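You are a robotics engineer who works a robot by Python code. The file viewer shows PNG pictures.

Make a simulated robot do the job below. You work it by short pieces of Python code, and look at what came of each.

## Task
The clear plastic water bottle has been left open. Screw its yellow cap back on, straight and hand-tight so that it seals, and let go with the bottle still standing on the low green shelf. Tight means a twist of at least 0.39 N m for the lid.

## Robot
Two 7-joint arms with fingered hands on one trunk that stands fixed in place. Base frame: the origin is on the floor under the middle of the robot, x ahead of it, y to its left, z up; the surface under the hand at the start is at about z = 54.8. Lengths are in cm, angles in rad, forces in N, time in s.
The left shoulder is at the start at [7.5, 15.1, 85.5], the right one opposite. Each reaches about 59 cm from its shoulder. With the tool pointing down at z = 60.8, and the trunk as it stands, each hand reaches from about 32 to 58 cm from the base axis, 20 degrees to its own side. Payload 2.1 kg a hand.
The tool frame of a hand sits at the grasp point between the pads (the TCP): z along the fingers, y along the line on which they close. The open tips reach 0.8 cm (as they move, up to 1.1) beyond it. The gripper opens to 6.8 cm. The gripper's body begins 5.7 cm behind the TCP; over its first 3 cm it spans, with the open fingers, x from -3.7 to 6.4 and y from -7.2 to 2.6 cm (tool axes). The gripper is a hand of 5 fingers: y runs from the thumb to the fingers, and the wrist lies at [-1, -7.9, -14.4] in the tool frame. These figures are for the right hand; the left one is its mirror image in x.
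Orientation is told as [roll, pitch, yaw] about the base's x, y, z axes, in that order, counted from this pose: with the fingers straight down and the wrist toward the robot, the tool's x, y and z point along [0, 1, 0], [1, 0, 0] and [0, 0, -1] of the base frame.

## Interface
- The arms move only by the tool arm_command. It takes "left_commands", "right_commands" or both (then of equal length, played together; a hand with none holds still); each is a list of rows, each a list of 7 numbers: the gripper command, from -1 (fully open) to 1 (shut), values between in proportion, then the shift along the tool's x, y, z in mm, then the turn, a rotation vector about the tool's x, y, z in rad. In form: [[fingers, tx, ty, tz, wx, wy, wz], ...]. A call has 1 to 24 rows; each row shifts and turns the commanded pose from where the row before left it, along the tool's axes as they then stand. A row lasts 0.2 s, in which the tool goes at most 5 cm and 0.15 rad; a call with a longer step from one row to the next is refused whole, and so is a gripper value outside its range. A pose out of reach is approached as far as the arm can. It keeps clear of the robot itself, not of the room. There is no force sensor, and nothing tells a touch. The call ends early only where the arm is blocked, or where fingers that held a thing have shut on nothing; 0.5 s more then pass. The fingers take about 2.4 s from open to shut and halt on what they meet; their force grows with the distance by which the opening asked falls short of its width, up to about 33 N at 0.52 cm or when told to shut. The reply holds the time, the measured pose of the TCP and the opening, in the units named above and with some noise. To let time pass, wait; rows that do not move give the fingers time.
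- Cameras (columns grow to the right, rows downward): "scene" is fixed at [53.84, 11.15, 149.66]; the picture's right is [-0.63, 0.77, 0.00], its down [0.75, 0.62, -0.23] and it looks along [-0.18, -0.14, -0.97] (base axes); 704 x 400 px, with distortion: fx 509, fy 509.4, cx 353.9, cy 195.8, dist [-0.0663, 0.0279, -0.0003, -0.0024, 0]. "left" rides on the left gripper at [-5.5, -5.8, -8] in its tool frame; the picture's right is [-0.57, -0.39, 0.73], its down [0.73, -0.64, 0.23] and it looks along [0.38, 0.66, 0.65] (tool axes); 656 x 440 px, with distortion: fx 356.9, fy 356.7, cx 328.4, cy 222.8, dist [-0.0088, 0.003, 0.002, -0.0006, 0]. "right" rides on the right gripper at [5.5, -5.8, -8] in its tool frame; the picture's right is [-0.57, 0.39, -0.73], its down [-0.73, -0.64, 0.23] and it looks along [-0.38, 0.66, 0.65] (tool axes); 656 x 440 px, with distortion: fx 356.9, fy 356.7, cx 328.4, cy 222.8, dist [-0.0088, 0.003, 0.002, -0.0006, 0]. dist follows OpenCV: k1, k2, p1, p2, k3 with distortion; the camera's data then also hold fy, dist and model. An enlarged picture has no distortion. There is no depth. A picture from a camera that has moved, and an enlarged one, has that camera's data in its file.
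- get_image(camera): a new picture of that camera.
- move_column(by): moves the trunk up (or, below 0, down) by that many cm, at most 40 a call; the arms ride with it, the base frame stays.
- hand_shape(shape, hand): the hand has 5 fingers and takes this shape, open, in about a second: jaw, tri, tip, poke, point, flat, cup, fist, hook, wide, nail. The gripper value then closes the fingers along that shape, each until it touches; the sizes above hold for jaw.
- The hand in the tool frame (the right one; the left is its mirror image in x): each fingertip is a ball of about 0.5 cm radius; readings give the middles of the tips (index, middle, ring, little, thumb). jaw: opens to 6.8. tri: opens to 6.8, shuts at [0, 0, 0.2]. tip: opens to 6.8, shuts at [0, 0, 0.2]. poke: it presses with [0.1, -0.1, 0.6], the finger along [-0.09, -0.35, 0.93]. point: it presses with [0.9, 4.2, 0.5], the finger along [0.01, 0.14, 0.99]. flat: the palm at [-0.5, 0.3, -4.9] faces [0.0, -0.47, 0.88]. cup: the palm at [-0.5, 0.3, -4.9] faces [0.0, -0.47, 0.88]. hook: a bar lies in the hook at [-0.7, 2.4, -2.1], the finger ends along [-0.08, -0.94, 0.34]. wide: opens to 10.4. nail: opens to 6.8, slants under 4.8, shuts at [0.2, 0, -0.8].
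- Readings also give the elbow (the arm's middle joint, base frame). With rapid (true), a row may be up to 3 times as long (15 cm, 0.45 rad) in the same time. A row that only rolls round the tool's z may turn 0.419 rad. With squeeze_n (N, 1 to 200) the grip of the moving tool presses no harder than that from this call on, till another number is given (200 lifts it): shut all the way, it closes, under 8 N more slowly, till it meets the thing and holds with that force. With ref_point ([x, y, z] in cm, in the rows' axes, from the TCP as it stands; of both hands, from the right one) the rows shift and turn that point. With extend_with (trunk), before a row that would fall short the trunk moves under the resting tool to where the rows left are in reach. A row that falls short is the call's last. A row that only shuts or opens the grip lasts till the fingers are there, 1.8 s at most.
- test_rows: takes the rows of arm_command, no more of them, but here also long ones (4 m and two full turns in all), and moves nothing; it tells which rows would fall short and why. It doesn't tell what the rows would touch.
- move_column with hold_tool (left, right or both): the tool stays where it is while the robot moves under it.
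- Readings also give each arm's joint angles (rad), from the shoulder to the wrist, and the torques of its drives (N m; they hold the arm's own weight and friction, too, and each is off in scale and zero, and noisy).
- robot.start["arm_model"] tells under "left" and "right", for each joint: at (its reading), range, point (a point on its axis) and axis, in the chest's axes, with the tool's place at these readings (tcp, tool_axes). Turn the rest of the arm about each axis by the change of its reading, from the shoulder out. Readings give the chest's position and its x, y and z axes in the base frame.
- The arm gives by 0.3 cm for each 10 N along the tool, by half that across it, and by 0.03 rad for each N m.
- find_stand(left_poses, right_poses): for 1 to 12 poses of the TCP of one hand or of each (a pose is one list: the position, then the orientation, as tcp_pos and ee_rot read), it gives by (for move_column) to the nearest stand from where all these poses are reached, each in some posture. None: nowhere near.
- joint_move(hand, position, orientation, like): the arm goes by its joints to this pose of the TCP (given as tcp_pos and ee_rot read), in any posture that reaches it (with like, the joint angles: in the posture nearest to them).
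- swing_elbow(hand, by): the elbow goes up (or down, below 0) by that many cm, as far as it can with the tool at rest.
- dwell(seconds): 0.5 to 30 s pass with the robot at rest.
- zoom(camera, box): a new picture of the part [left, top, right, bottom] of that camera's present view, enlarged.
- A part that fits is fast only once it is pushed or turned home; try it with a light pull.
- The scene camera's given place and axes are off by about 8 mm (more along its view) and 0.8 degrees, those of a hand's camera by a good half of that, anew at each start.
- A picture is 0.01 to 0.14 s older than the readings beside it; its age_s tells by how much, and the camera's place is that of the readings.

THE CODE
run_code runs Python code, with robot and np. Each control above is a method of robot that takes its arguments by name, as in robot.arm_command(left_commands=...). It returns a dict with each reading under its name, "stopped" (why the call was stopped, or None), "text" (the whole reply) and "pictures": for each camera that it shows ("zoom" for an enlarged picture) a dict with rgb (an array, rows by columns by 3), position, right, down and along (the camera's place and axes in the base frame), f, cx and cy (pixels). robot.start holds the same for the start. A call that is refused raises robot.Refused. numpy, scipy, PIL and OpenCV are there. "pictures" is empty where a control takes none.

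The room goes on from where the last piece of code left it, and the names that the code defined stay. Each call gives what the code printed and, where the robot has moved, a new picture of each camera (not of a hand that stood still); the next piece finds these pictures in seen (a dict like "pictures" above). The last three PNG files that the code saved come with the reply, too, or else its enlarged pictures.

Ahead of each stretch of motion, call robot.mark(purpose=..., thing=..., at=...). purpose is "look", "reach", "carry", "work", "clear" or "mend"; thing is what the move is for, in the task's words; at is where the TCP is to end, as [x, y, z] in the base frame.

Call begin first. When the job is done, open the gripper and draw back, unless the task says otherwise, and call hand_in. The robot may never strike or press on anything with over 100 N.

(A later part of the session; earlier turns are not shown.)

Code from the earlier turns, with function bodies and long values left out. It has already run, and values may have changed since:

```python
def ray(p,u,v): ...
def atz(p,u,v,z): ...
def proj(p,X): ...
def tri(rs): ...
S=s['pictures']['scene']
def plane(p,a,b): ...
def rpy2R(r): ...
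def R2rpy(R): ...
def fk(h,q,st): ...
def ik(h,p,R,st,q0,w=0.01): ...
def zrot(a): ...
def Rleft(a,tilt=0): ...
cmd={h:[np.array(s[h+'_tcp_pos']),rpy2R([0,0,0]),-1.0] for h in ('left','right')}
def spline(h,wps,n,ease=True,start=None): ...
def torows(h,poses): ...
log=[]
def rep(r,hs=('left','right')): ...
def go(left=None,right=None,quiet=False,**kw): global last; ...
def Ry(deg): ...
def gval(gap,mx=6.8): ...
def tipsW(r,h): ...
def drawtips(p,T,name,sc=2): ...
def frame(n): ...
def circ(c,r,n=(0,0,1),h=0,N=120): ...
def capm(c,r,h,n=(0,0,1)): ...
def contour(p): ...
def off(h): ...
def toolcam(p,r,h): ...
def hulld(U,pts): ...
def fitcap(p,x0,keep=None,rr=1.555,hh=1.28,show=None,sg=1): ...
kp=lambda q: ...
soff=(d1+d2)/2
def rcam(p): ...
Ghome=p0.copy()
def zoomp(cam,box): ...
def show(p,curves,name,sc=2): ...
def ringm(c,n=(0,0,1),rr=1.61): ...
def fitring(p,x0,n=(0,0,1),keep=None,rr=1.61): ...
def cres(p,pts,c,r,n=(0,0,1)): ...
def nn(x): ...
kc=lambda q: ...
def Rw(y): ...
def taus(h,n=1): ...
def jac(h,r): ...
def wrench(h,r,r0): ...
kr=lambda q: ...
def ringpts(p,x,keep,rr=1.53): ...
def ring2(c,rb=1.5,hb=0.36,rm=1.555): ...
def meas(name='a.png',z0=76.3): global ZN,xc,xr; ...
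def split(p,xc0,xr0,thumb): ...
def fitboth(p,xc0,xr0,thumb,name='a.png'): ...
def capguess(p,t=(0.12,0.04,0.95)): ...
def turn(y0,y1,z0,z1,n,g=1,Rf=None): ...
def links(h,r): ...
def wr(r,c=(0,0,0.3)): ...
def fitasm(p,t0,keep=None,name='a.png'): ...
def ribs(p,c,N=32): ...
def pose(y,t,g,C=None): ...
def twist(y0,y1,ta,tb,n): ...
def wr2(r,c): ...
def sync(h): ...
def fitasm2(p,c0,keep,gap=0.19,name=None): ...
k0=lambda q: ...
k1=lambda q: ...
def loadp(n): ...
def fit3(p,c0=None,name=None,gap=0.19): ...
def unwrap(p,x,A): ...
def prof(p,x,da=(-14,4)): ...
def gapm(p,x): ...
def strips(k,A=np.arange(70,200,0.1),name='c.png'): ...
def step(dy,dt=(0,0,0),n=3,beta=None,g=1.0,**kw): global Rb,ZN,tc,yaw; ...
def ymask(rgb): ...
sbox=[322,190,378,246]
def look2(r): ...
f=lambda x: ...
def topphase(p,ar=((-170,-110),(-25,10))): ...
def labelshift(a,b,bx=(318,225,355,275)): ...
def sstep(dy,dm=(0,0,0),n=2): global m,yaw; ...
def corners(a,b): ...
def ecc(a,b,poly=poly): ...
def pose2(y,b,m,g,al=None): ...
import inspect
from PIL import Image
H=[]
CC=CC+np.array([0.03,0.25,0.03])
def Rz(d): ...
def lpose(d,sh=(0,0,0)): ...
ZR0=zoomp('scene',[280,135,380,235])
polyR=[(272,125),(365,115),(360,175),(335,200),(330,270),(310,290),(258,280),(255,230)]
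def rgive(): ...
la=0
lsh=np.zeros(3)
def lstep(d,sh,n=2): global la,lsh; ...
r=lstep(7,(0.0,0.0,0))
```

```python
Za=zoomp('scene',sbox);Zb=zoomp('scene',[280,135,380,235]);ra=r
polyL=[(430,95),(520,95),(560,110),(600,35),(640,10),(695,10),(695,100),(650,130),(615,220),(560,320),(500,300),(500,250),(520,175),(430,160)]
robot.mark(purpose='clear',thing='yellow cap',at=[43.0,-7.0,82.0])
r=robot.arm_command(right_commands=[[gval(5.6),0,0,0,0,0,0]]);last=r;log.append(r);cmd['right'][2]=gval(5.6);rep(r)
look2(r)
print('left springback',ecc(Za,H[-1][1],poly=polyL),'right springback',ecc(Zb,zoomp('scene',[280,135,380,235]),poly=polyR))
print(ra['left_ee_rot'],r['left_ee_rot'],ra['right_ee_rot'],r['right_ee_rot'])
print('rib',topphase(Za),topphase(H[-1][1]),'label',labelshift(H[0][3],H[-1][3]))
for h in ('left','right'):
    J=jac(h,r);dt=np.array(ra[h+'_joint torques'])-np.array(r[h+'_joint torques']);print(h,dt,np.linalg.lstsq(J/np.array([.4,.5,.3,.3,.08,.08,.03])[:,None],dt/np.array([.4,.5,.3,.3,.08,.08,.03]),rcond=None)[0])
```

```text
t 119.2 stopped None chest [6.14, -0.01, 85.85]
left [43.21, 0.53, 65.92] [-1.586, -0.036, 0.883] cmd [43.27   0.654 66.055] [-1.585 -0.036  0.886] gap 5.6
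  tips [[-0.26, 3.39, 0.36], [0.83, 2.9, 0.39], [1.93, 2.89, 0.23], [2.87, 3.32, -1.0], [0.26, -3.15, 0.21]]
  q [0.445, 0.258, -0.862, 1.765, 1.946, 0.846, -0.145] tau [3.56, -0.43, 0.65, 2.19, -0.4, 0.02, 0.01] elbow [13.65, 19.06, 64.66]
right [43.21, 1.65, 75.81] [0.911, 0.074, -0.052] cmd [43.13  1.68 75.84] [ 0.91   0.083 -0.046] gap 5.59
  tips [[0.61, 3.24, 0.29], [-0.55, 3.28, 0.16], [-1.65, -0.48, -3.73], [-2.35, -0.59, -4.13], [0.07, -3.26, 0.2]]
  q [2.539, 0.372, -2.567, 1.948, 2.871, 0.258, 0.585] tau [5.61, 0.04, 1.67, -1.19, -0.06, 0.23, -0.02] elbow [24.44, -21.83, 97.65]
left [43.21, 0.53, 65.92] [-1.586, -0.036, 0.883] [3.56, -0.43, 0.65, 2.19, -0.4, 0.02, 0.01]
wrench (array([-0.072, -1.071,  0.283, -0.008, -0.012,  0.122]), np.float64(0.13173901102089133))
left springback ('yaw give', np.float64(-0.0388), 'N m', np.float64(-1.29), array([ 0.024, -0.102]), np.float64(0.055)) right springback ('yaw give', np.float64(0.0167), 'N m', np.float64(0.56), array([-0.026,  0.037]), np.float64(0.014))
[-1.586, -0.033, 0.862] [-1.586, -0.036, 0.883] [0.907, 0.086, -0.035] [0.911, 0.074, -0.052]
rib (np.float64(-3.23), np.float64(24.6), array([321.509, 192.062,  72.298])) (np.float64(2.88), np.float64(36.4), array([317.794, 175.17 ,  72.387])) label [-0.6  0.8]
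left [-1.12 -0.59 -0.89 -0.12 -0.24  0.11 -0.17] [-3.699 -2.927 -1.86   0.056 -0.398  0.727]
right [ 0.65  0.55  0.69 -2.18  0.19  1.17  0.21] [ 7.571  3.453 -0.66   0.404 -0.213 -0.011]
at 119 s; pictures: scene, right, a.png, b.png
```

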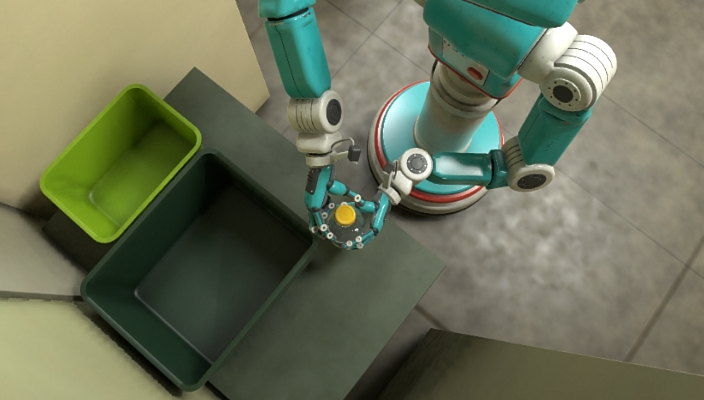

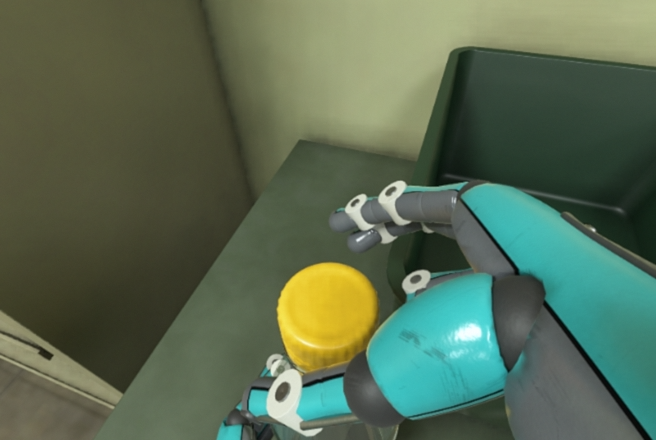

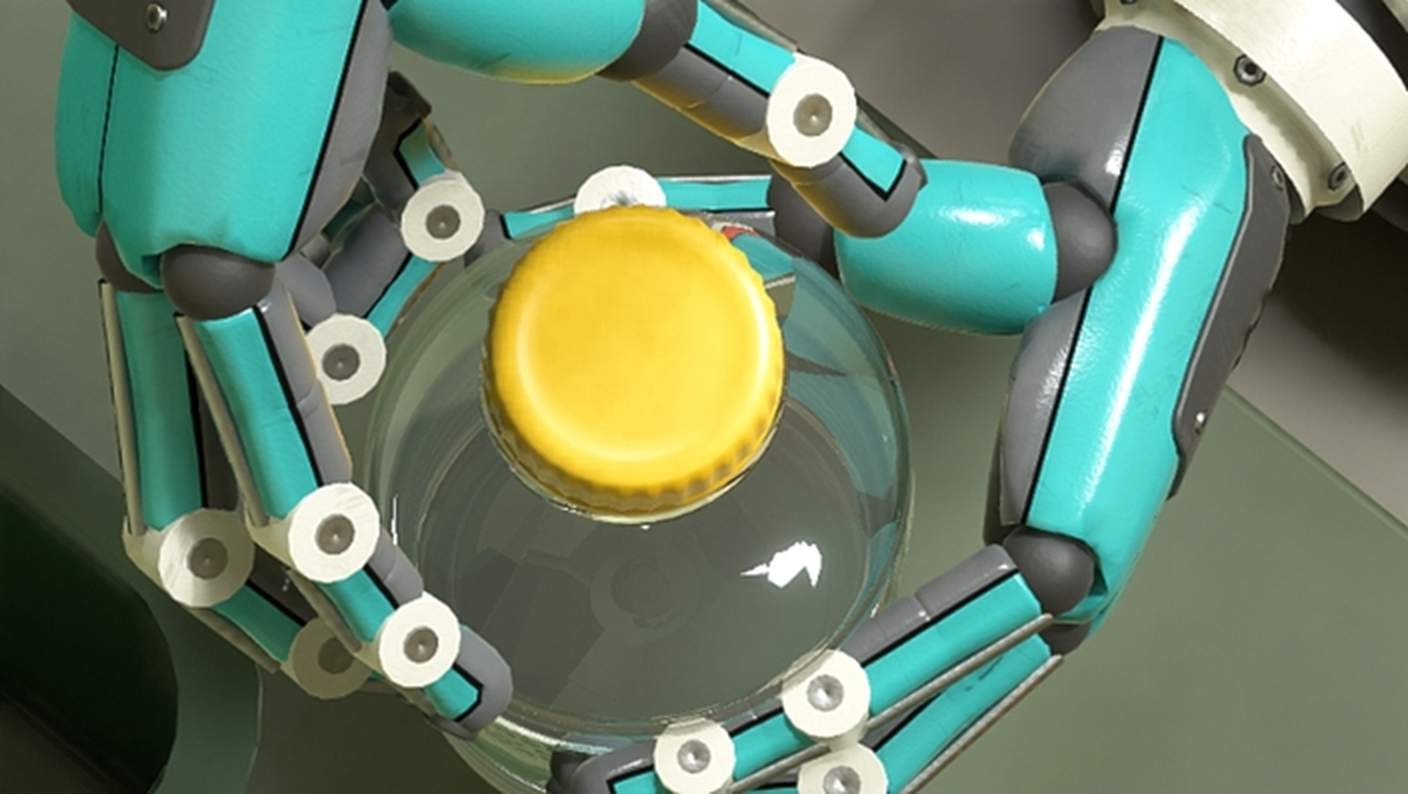

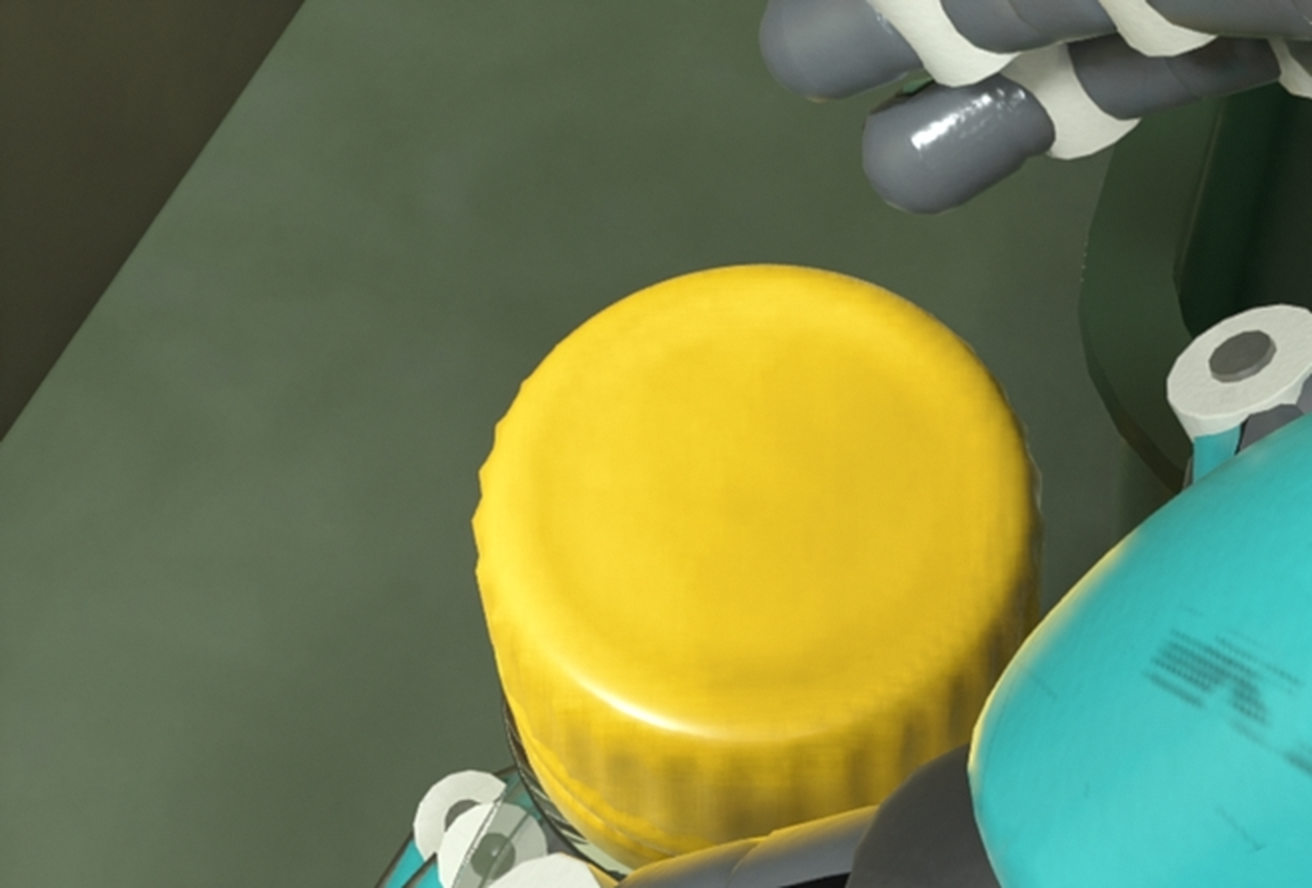

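```python
print(R2rpy(Rleft(65)),R2rpy(Rleft(57)),Ghome)
pR,RR,_=cmd['right']
wR=[(pR-RR[:,2]*5+[0,0,0.5],Rz(5)@RR,gval(6.2)),(np.array([40.,-13.,84.]),Rz(20)@RR,-1.0)]
pathR=spline('right',wR,8)
print(robot.test_rows(right_commands=torows('right',pathR))['text'])
RF=Rleft(57)
offF=Rz(-18)@np.array([-0.4,0.55,0])
PF=np.array([54.9,4.7,66.03])-offF
wL=[(cmd['left'][0]+[0.2,1.2,1.0],Rleft(42),1.0),(np.array([46.3,4.6,67.4]),Rleft(48),1.0),(np.array([52.5,4.6,67.3]),Rleft(55),1.0),(PF+[0,0,0.7],RF,1.0)]
pathL=spline('left',wL,12)
print(PF,R2rpy(Rleft(42)))
print(robot.test_rows(left_commands=torows('left',pathL+[(PF,RF,1.0)]))['text'])
print(np.round([p for p,_,_ in pathL],2))
for r_ in log[:8]: print(r_['time'],r_['left_tcp_pos'],r_['left_ee_rot'],r_['chest position'])
print(robot.start['left_tcp_pos'],robot.start['right_tcp_pos'])
```

```text
[-1.571  0.     0.436] [-1.571  0.     0.576] [55.454  4.136 66.08 ]
every row is in reach
right fingertips at the last pose, as now bent (base frame): [[42.9, -11.5, 84.0], [43.1, -12.3, 83.1], [40.7, -17.0, 84.9], [40.8, -17.7, 84.6], [36.8, -13.9, 84.1]]
[55.11   4.053 66.03 ] [-1.571  0.     0.838]
every row is in reach
left fingertips at the last pose, as now bent (base frame): [[58.1, 5.6, 66.3], [57.8, 5.2, 65.2], [57.7, 5.4, 64.1], [57.4, 6.6, 63.1], [52.6, 2.1, 65.7]]
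[[43.3   1.04 66.46]
 [43.46  1.81 67.04]
 [44.08  2.99 67.24]
 [45.23  4.16 67.37]
 [46.47  4.6  67.4 ]
 [47.76  4.6  67.39]
 [49.19  4.6  67.38]
 [50.68  4.6  67.35]
 [52.13  4.6  67.31]
 [53.5   4.49 67.17]
 [54.58  4.21 66.88]
 [55.11  4.05 66.73]]
4.9 [34.16, 21.15, 98.94] [-0.001, 0.001, 0.002] [6.16, 0.15, 85.89]
6.8 [34.16, 21.15, 98.94] [-0.001, 0.001, 0.002] [6.16, 0.16, 85.89]
8.7 [34.16, 21.15, 98.94] [-0.001, 0.001, 0.002] [6.16, 0.16, 85.89]
15.5 [51.83, 10.24, 66.38] [-1.569, 0.004, 0.434] [6.0, 0.11, 85.92]
18.7 [55.35, 4.19, 66.12] [-1.569, 0.004, 0.432] [6.0, 0.08, 85.93]
22.4 [42.39, 1.55, 66.96] [-1.588, -0.009, 0.434] [5.99, 0.11, 85.92]
24.1 [42.36, 1.66, 66.03] [-1.584, -0.038, 0.436] [6.04, 0.19, 86.07]
25.5 [42.35, 1.66, 66.03] [-1.584, -0.04, 0.436] [5.87, 0.08, 86.11]
[34.4, 21.09, 98.84] [39.26, -13.56, 89.84]
at 119 s; pictures: scene
```

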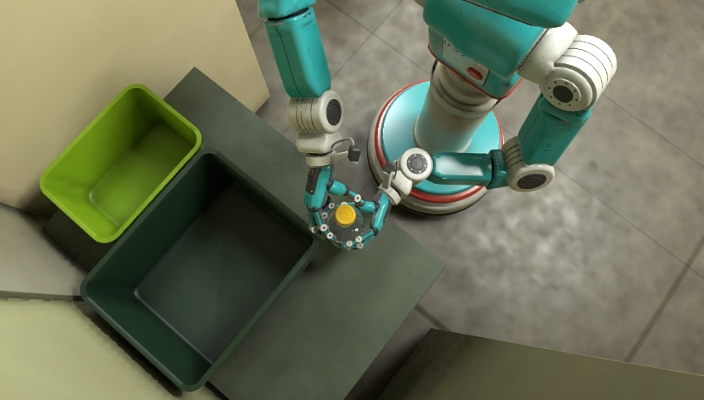

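```python
robot.mark(purpose='clear',thing='yellow cap',at=[40.,-13.,84.])
r=go(right=pathR)
Pr=robot.get_image(camera='right')['pictures']['right']
Image.fromarray(Pr['rgb']).resize((1312,880),Image.LANCZOS).save('a.png')
Zs=zoomp('scene',sbox);Image.fromarray(Zs['rgb']).resize((1408,794),Image.LANCZOS).save('b.png')
```

```text
t 121.3 stopped None chest [5.82, -0.11, 86.0]
right [39.91, -13.2, 83.93] [0.909, 0.07, 0.297] cmd [ 40. -13.  84.] [0.91  0.083 0.303] gap 6.52
  tips [[0.51, 3.87, 0.27], [-0.59, 3.85, 0.32], [-1.65, -0.48, -3.73], [-2.35, -0.59, -4.13], [0.04, -3.79, 0.07]]
  q [2.374, 1.164, -1.97, 1.707, 2.494, -0.876, 0.33] tau [4.6, -2.27, 2.49, -0.57, 0.12, 0.27, 0.04] elbow [17.1, -34.32, 90.54]
at 121 s; pictures: scene, right, a.png, b.png
```

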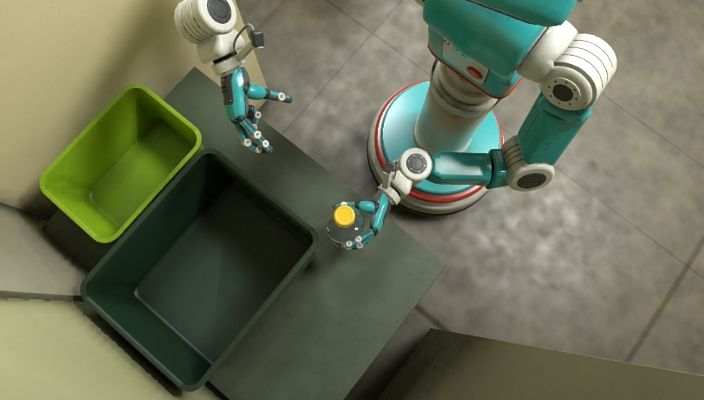

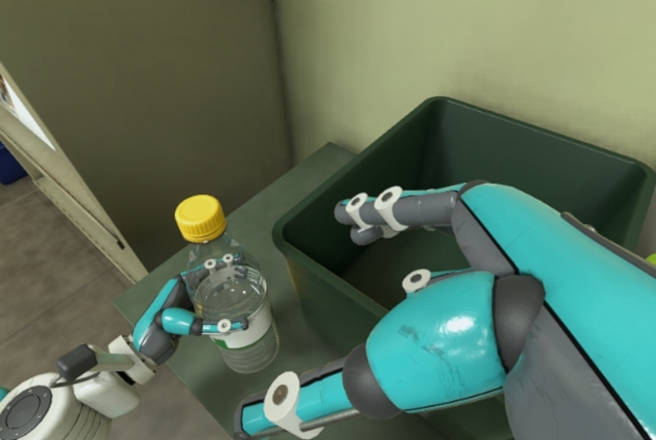

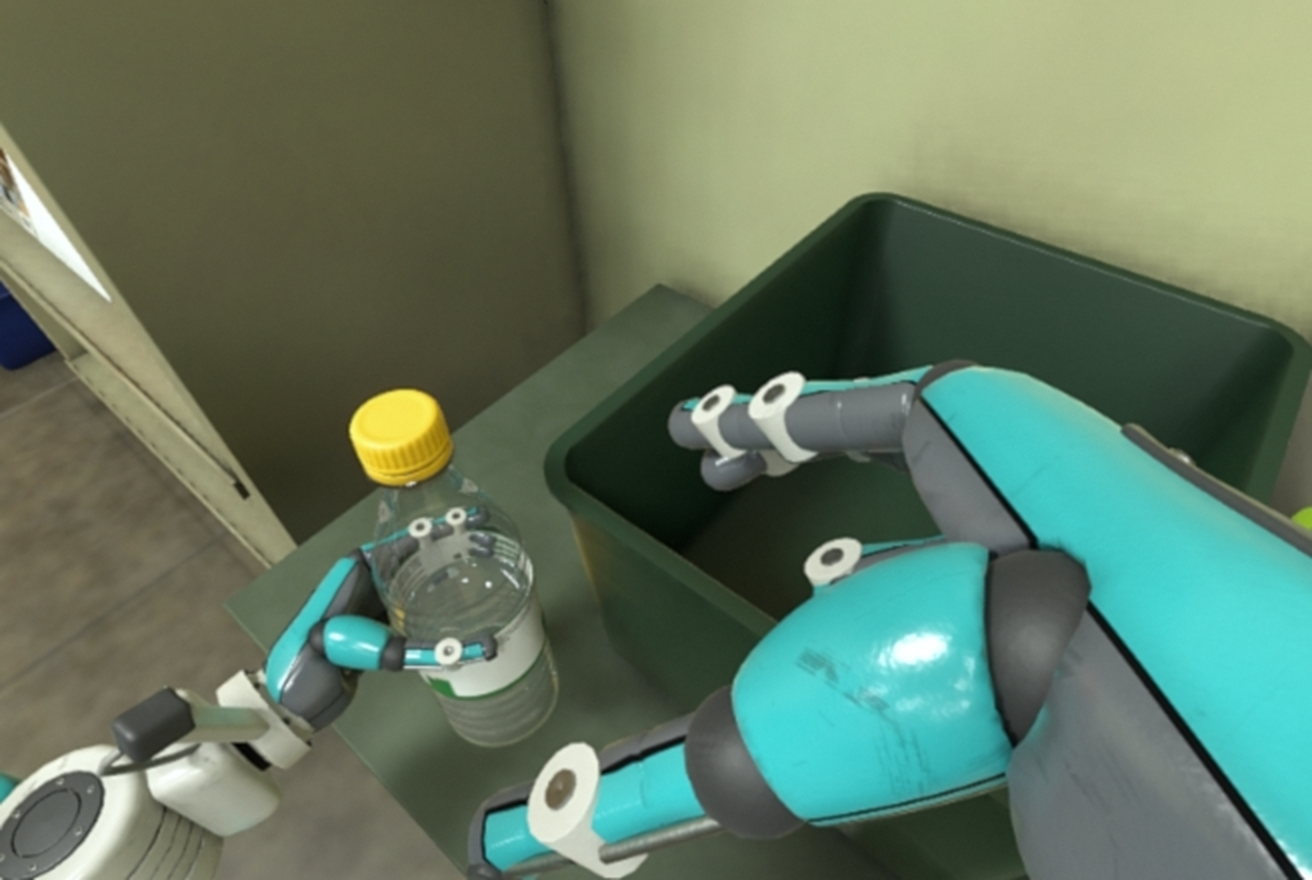

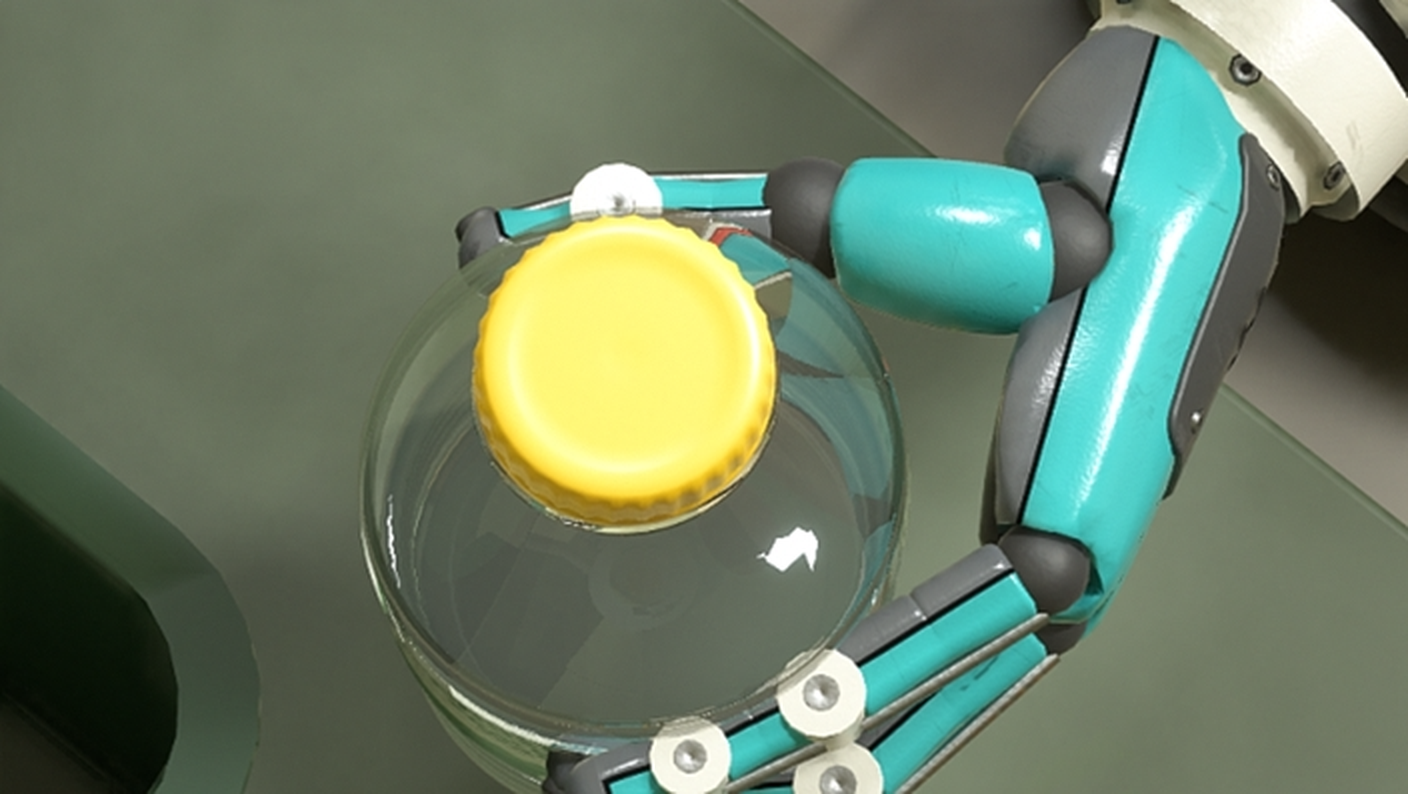

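```python
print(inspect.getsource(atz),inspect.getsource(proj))
for uv,z in (((312,180),76.2),((317,239),68.4),((324,292),55.2)):
    print(atz(Zs,*uv,z)+soff if atz.__code__.co_argcount==4 else atz(Zs,uv,z)+soff)
Zr=zoomp('right',[120,180,340,390])
from PIL import ImageDraw
def overlay(p,c,name,k=2):
    im=Image.fromarray(p['rgb']).resize((p['rgb'].shape[1]*k,p['rgb'].shape[0]*k),Image.LANCZOS);d=ImageDraw.Draw(im)
    for z,rr in ((76.2,1.5),(74.95,1.555),(68.4,3.18),(55.5,3.1)):
        for a in np.radians(np.arange(0,360,8)):
            u,v=np.ravel(proj(p,np.array([c[0]+rr*np.cos(a),c[1]+rr*np.sin(a),z])))[:2]*k;d.ellipse([u-1.5,v-1.5,u+1.5,v+1.5],fill='red')
    im.save(name)
overlay(Zr,(42.95,0.95),'a.png');overlay(Zs,np.array([42.95,0.95])-soff[:2],'b.png')
```

```text
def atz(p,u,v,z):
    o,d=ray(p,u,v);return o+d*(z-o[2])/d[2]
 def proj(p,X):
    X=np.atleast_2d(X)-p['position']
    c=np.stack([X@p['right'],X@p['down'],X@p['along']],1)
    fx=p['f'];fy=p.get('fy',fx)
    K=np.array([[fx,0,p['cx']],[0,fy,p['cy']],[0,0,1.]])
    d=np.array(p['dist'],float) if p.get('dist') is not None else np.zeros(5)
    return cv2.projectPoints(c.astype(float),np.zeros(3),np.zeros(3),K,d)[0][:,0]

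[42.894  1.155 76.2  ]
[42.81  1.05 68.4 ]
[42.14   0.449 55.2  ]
at 121 s; pictures: a.png, b.png
```

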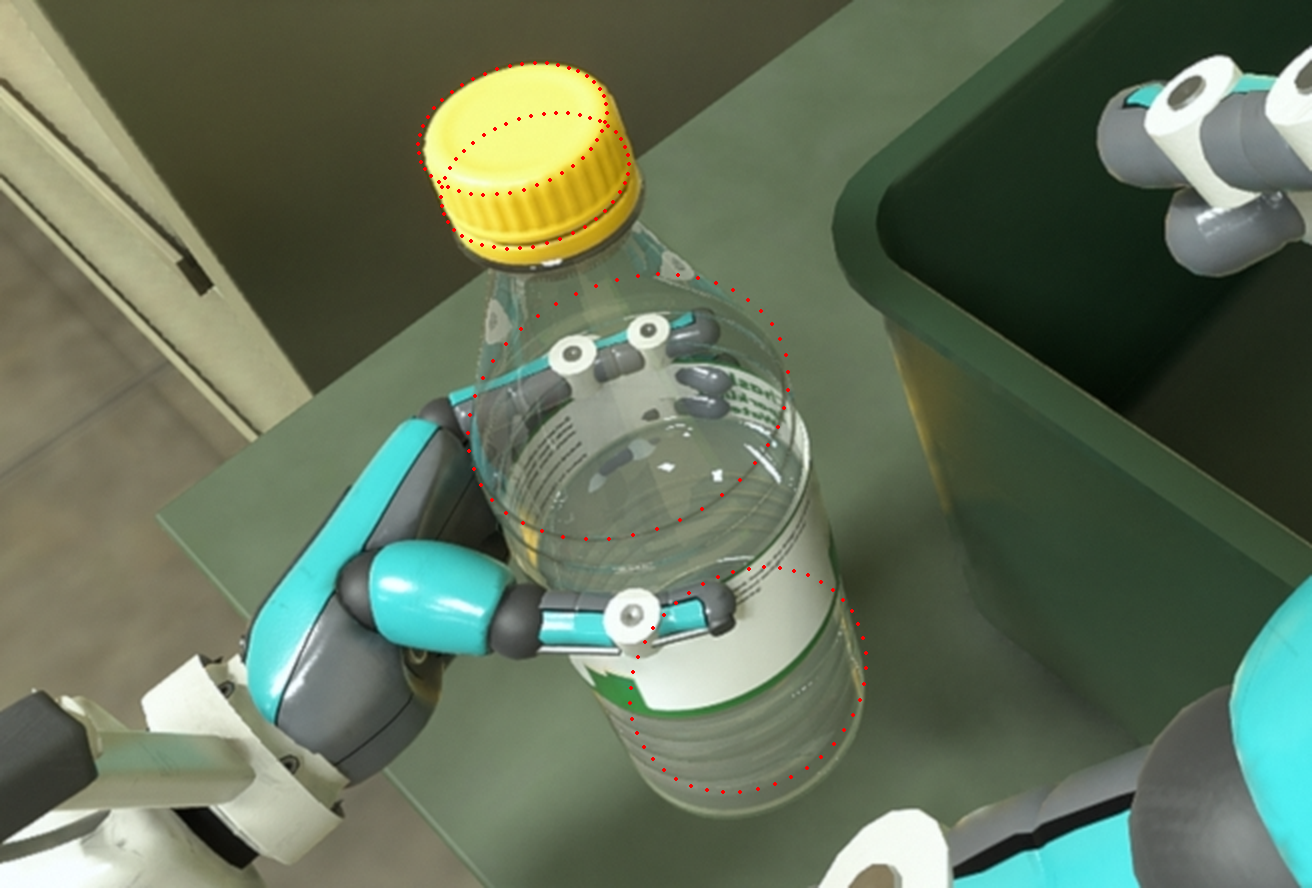

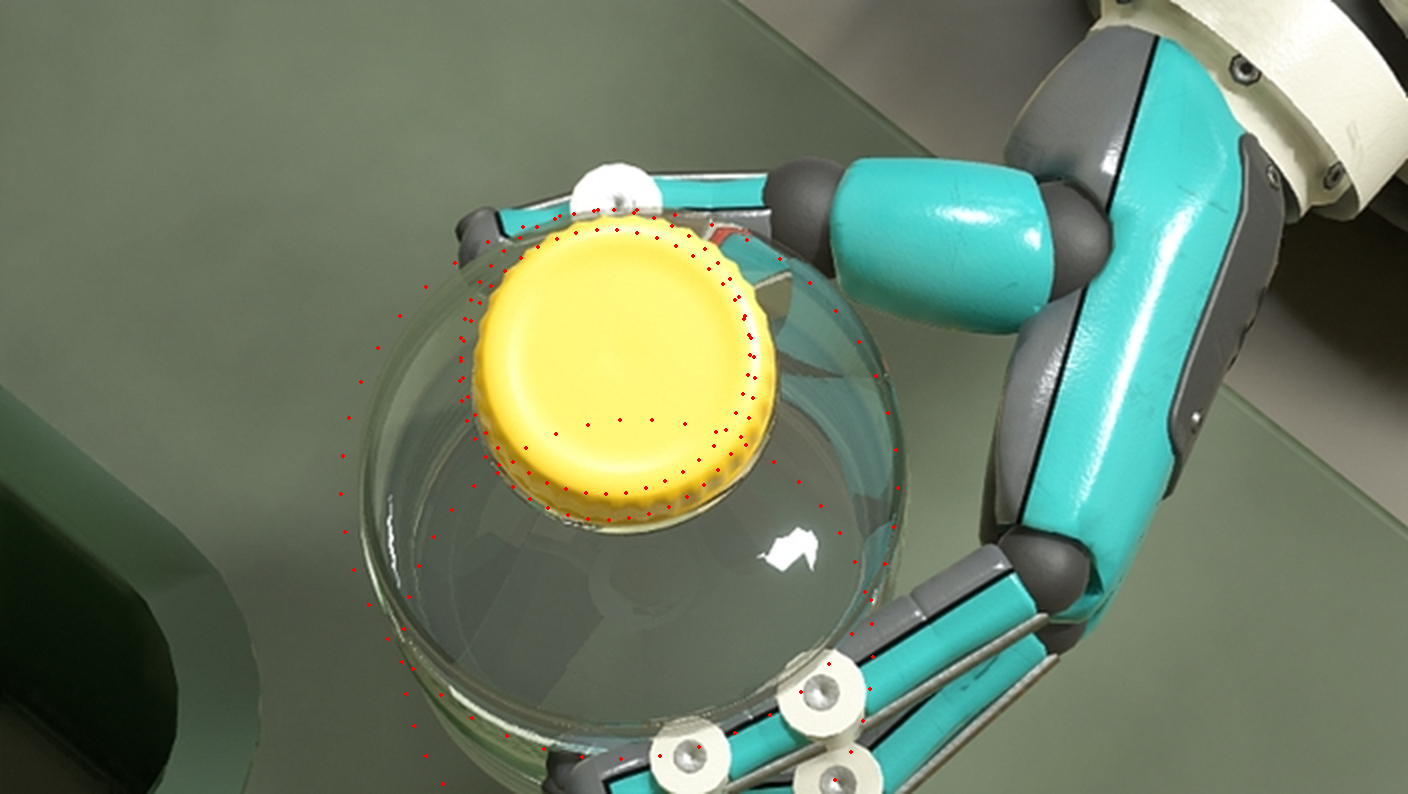

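```python
Rc=np.array(cmd['left'][1]);RF=Rz(-18)@Rc
PF=np.array([54.9,4.8,65.95])-Rz(-18)@np.array([-0.37,0.42,0])
wL=[(cmd['left'][0]+[0.1,1.0,1.0],Rz(-2)@Rc,1.0),(np.array([46.3,4.8,67.4]),Rz(-9)@Rc,1.0),(np.array([52.5,4.8,67.3]),Rz(-16)@Rc,1.0),(PF+[0,0,0.7],RF,1.0)]
pathL=spline('left',wL,12)+[(PF+[0,0,0.3],RF,1.0),(PF,RF,1.0)]
robot.mark(purpose='carry',thing='water bottle',at=[float(x) for x in PF])
r=go(left=pathL)
Zs=zoomp('scene',[265,240,345,320]);overlay(Zs,np.array([54.9,4.8])-soff[:2],'b.png')
Zr=zoomp('right',[200,120,400,300]);overlay(Zr,(54.9,4.8),'a.png')
print(labelshift(H[-1][3],robot.get_image(camera='left')['pictures']['left']))
```

```text
t 124.5 stopped None chest [5.83, -0.09, 86.02]
left [55.24, 4.2, 65.96] [-1.582, -0.038, 0.572] cmd [55.122  4.286 65.95 ] [-1.585 -0.036  0.572] gap 5.6
  tips [[-0.26, 3.39, 0.36], [0.83, 2.9, 0.39], [1.85, 2.89, 0.2], [2.91, 3.18, -1.03], [-0.05, -3.17, 0.23]]
  q [0.937, 0.293, -0.841, 1.014, 1.227, 0.243, 1.014] tau [5.93, 1.09, 0.7, 1.24, -0.07, 0.23, -0.01] elbow [22.36, 19.7, 70.21]
[ 0.4 -0.6]
at 124 s; pictures: scene, left, b.png, a.png
```

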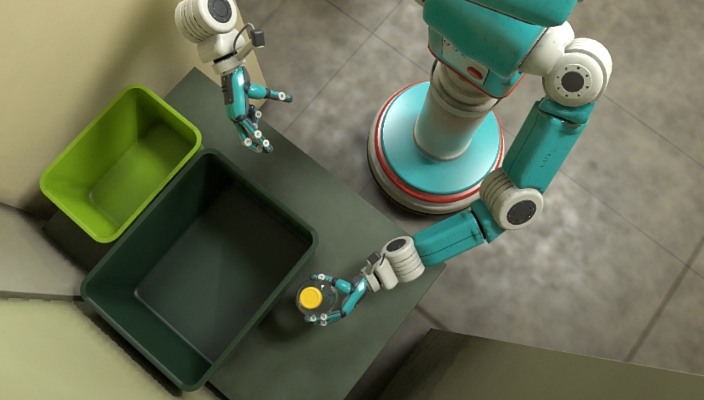

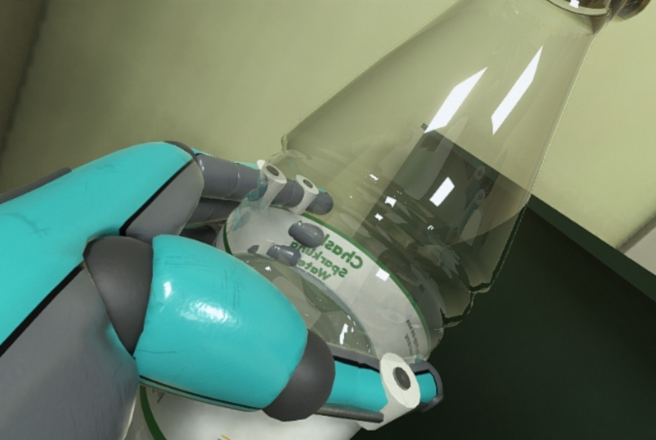

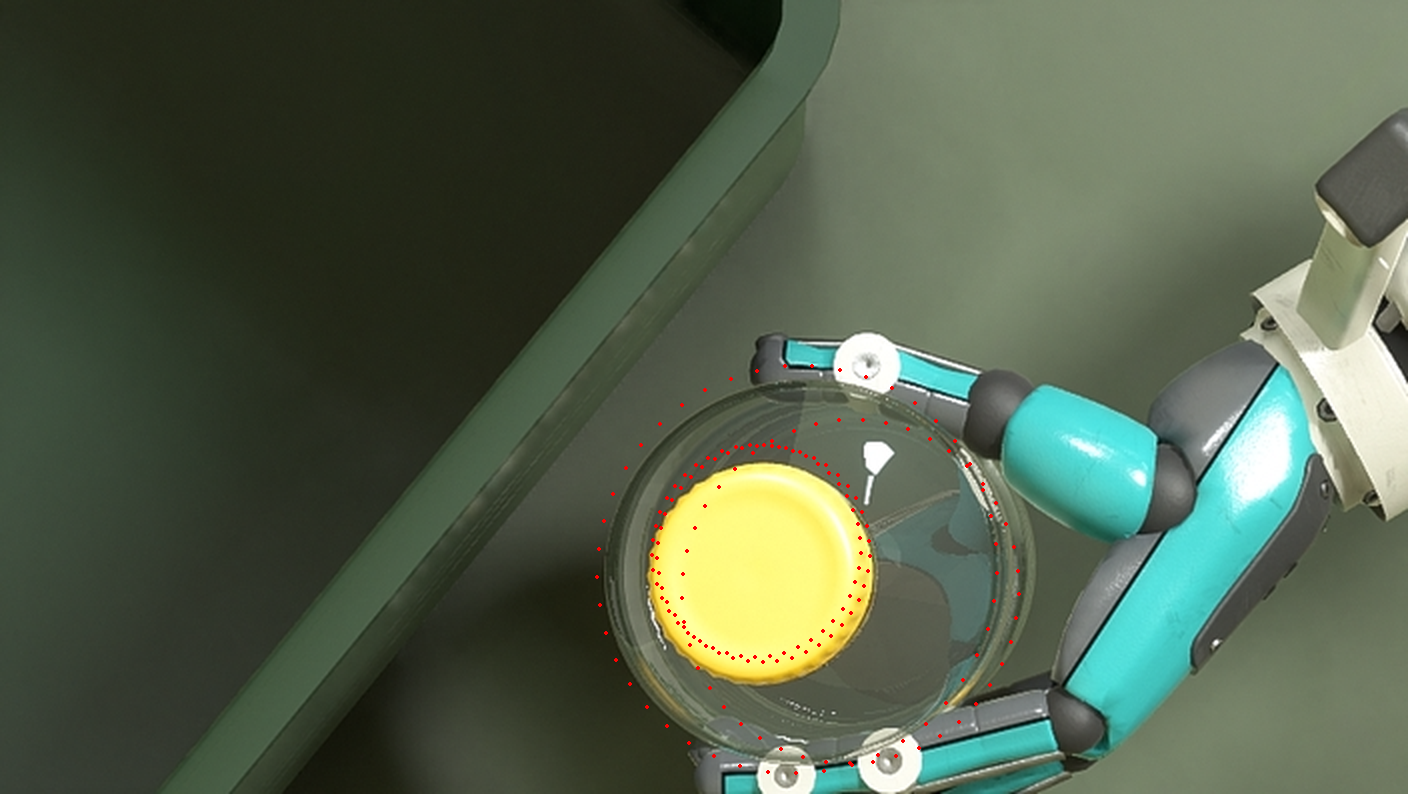

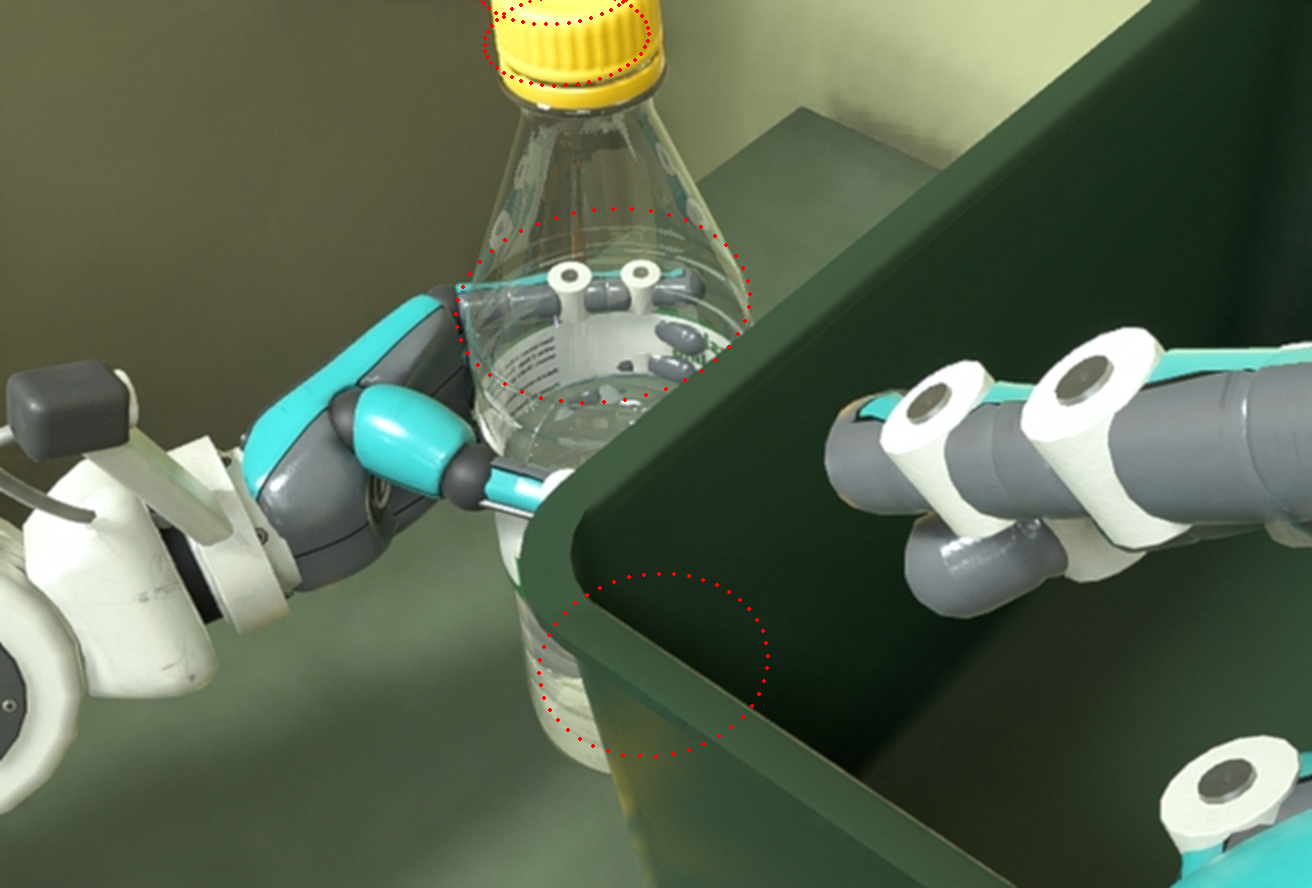

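```python
pe=np.array([42.,18.,76.])
robot.mark(purpose='clear',thing='water bottle',at=[float(x) for x in pe])
r=go(left=[(PF,RF,-0.62)])
Zs=zoomp('scene',[265,255,345,335]);overlay(Zs,np.array([54.9,4.8])-soff[:2],'b.png')
pathO=spline('left',[(PF-RF[:,2]*4+[0,0,0.1],RF,-0.62),(PF-RF[:,2]*8+[0,0,1],RF,-0.62),(pe,Rz(20)@RF,-0.62)],10)
print(robot.test_rows(left_commands=torows('left',pathO))['text'])
```

```text
t 130.6 stopped None chest [5.86, -0.08, 86.01]
left [55.23, 4.1, 65.82] [-1.582, -0.038, 0.572] cmd [55.122  4.286 65.95 ] [-1.585 -0.036  0.572] gap 8.97
  tips [[-0.46, 4.68, -0.27], [0.77, 4.69, -0.14], [1.81, 4.68, -0.38], [2.83, 4.4, -1.8], [-0.27, -5.31, -0.74]]
  q [0.93, 0.295, -0.833, 1.025, 1.234, 0.237, 0.998] tau [5.6, 0.98, 0.88, 1.78, -0.1, 0.39, 0.04] elbow [22.43, 19.21, 69.93]
every row is in reach
left fingertips at the last pose, as now bent (base frame): [[44.6, 21.8, 76.5], [44.7, 21.8, 75.3], [44.6, 21.9, 74.2], [43.4, 22.7, 73.3], [38.2, 14.1, 75.9]]
at 131 s; pictures: scene, left, b.png
```

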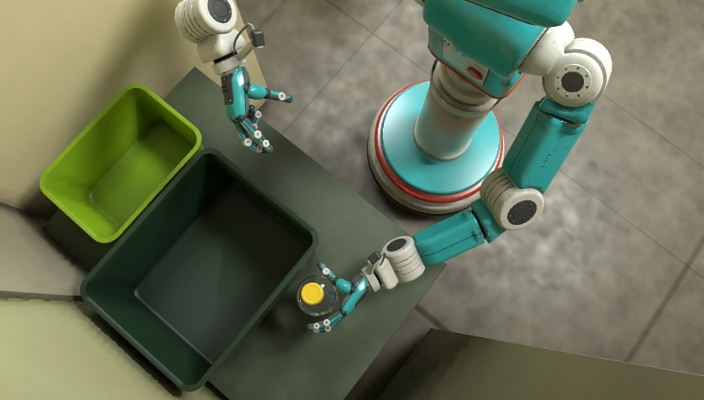

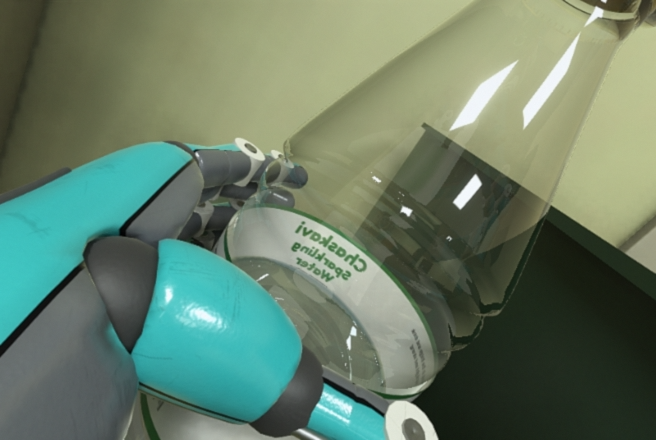

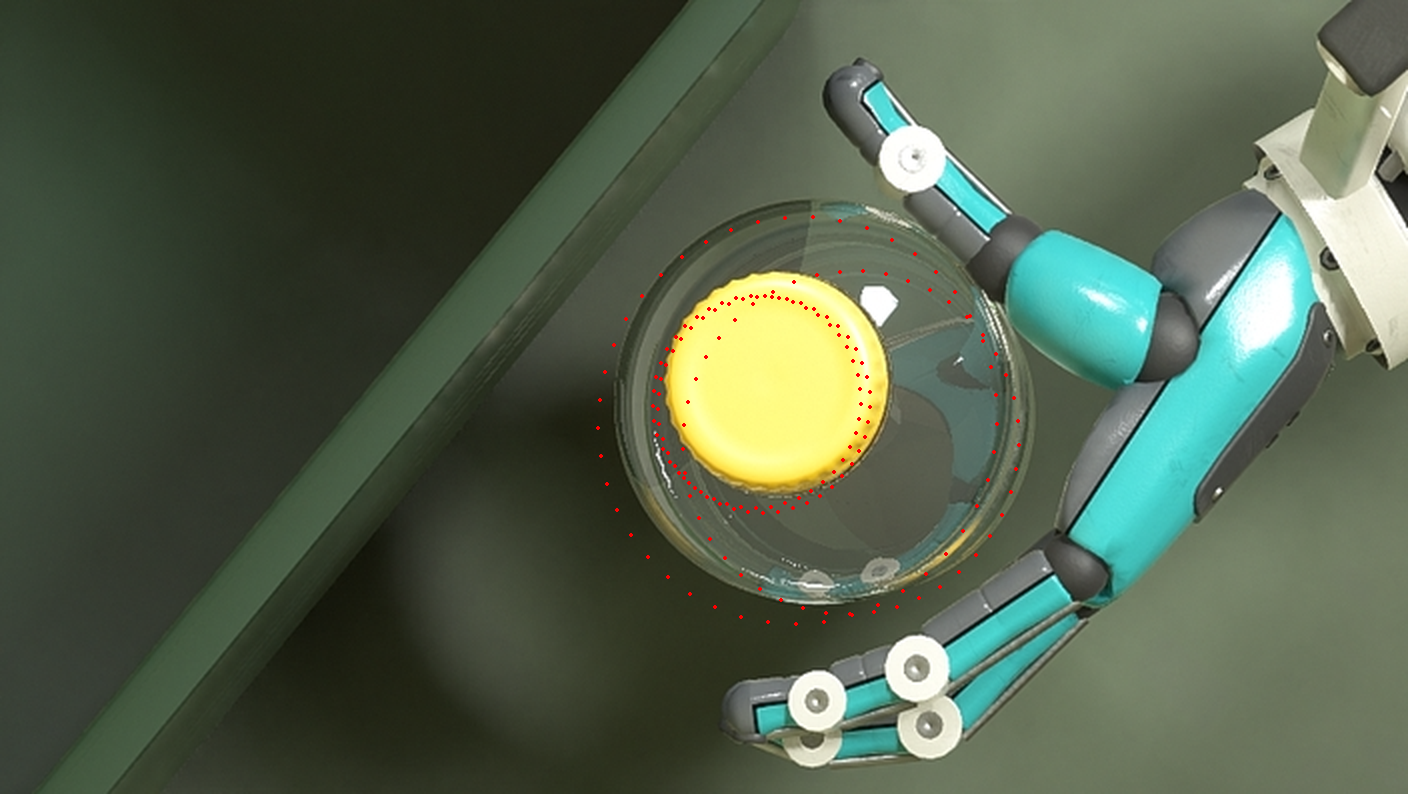

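```python
robot.mark(purpose='clear',thing='water bottle',at=[float(x) for x in pe])
r=go(left=pathO)
Zr=zoomp('right',[255,100,325,150]);Image.fromarray(Zr['rgb']).resize((1312,888),Image.LANCZOS).save('a.png')
Pn=robot.get_image(camera='scene')['pictures']['scene']
A0=S['rgb'] if isinstance(S,dict) else S
Image.fromarray(np.concatenate([A0[60:,20:460],Pn['rgb'][60:,20:460]],1)).resize((1760,680),Image.LANCZOS).save('b.png')
```

```text
t 133.5 stopped None chest [5.78, -0.07, 85.99]
left [42.0, 17.97, 75.95] [-1.587, -0.035, 0.918] cmd [42. 18. 76.] [-1.585 -0.036  0.921] gap 8.46
  tips [[-0.46, 4.68, -0.27], [0.77, 4.69, -0.14], [1.81, 4.68, -0.38], [2.83, 4.4, -1.8], [0.02, -4.75, -0.31]]
  q [0.175, 0.117, 0.22, 2.3, 0.358, -0.646, 1.405] tau [2.58, 1.73, -0.31, 1.69, 0.05, 0.39, -0.04] elbow [8.58, 18.08, 63.9]
at 134 s; pictures: scene, left, a.png, b.png
```

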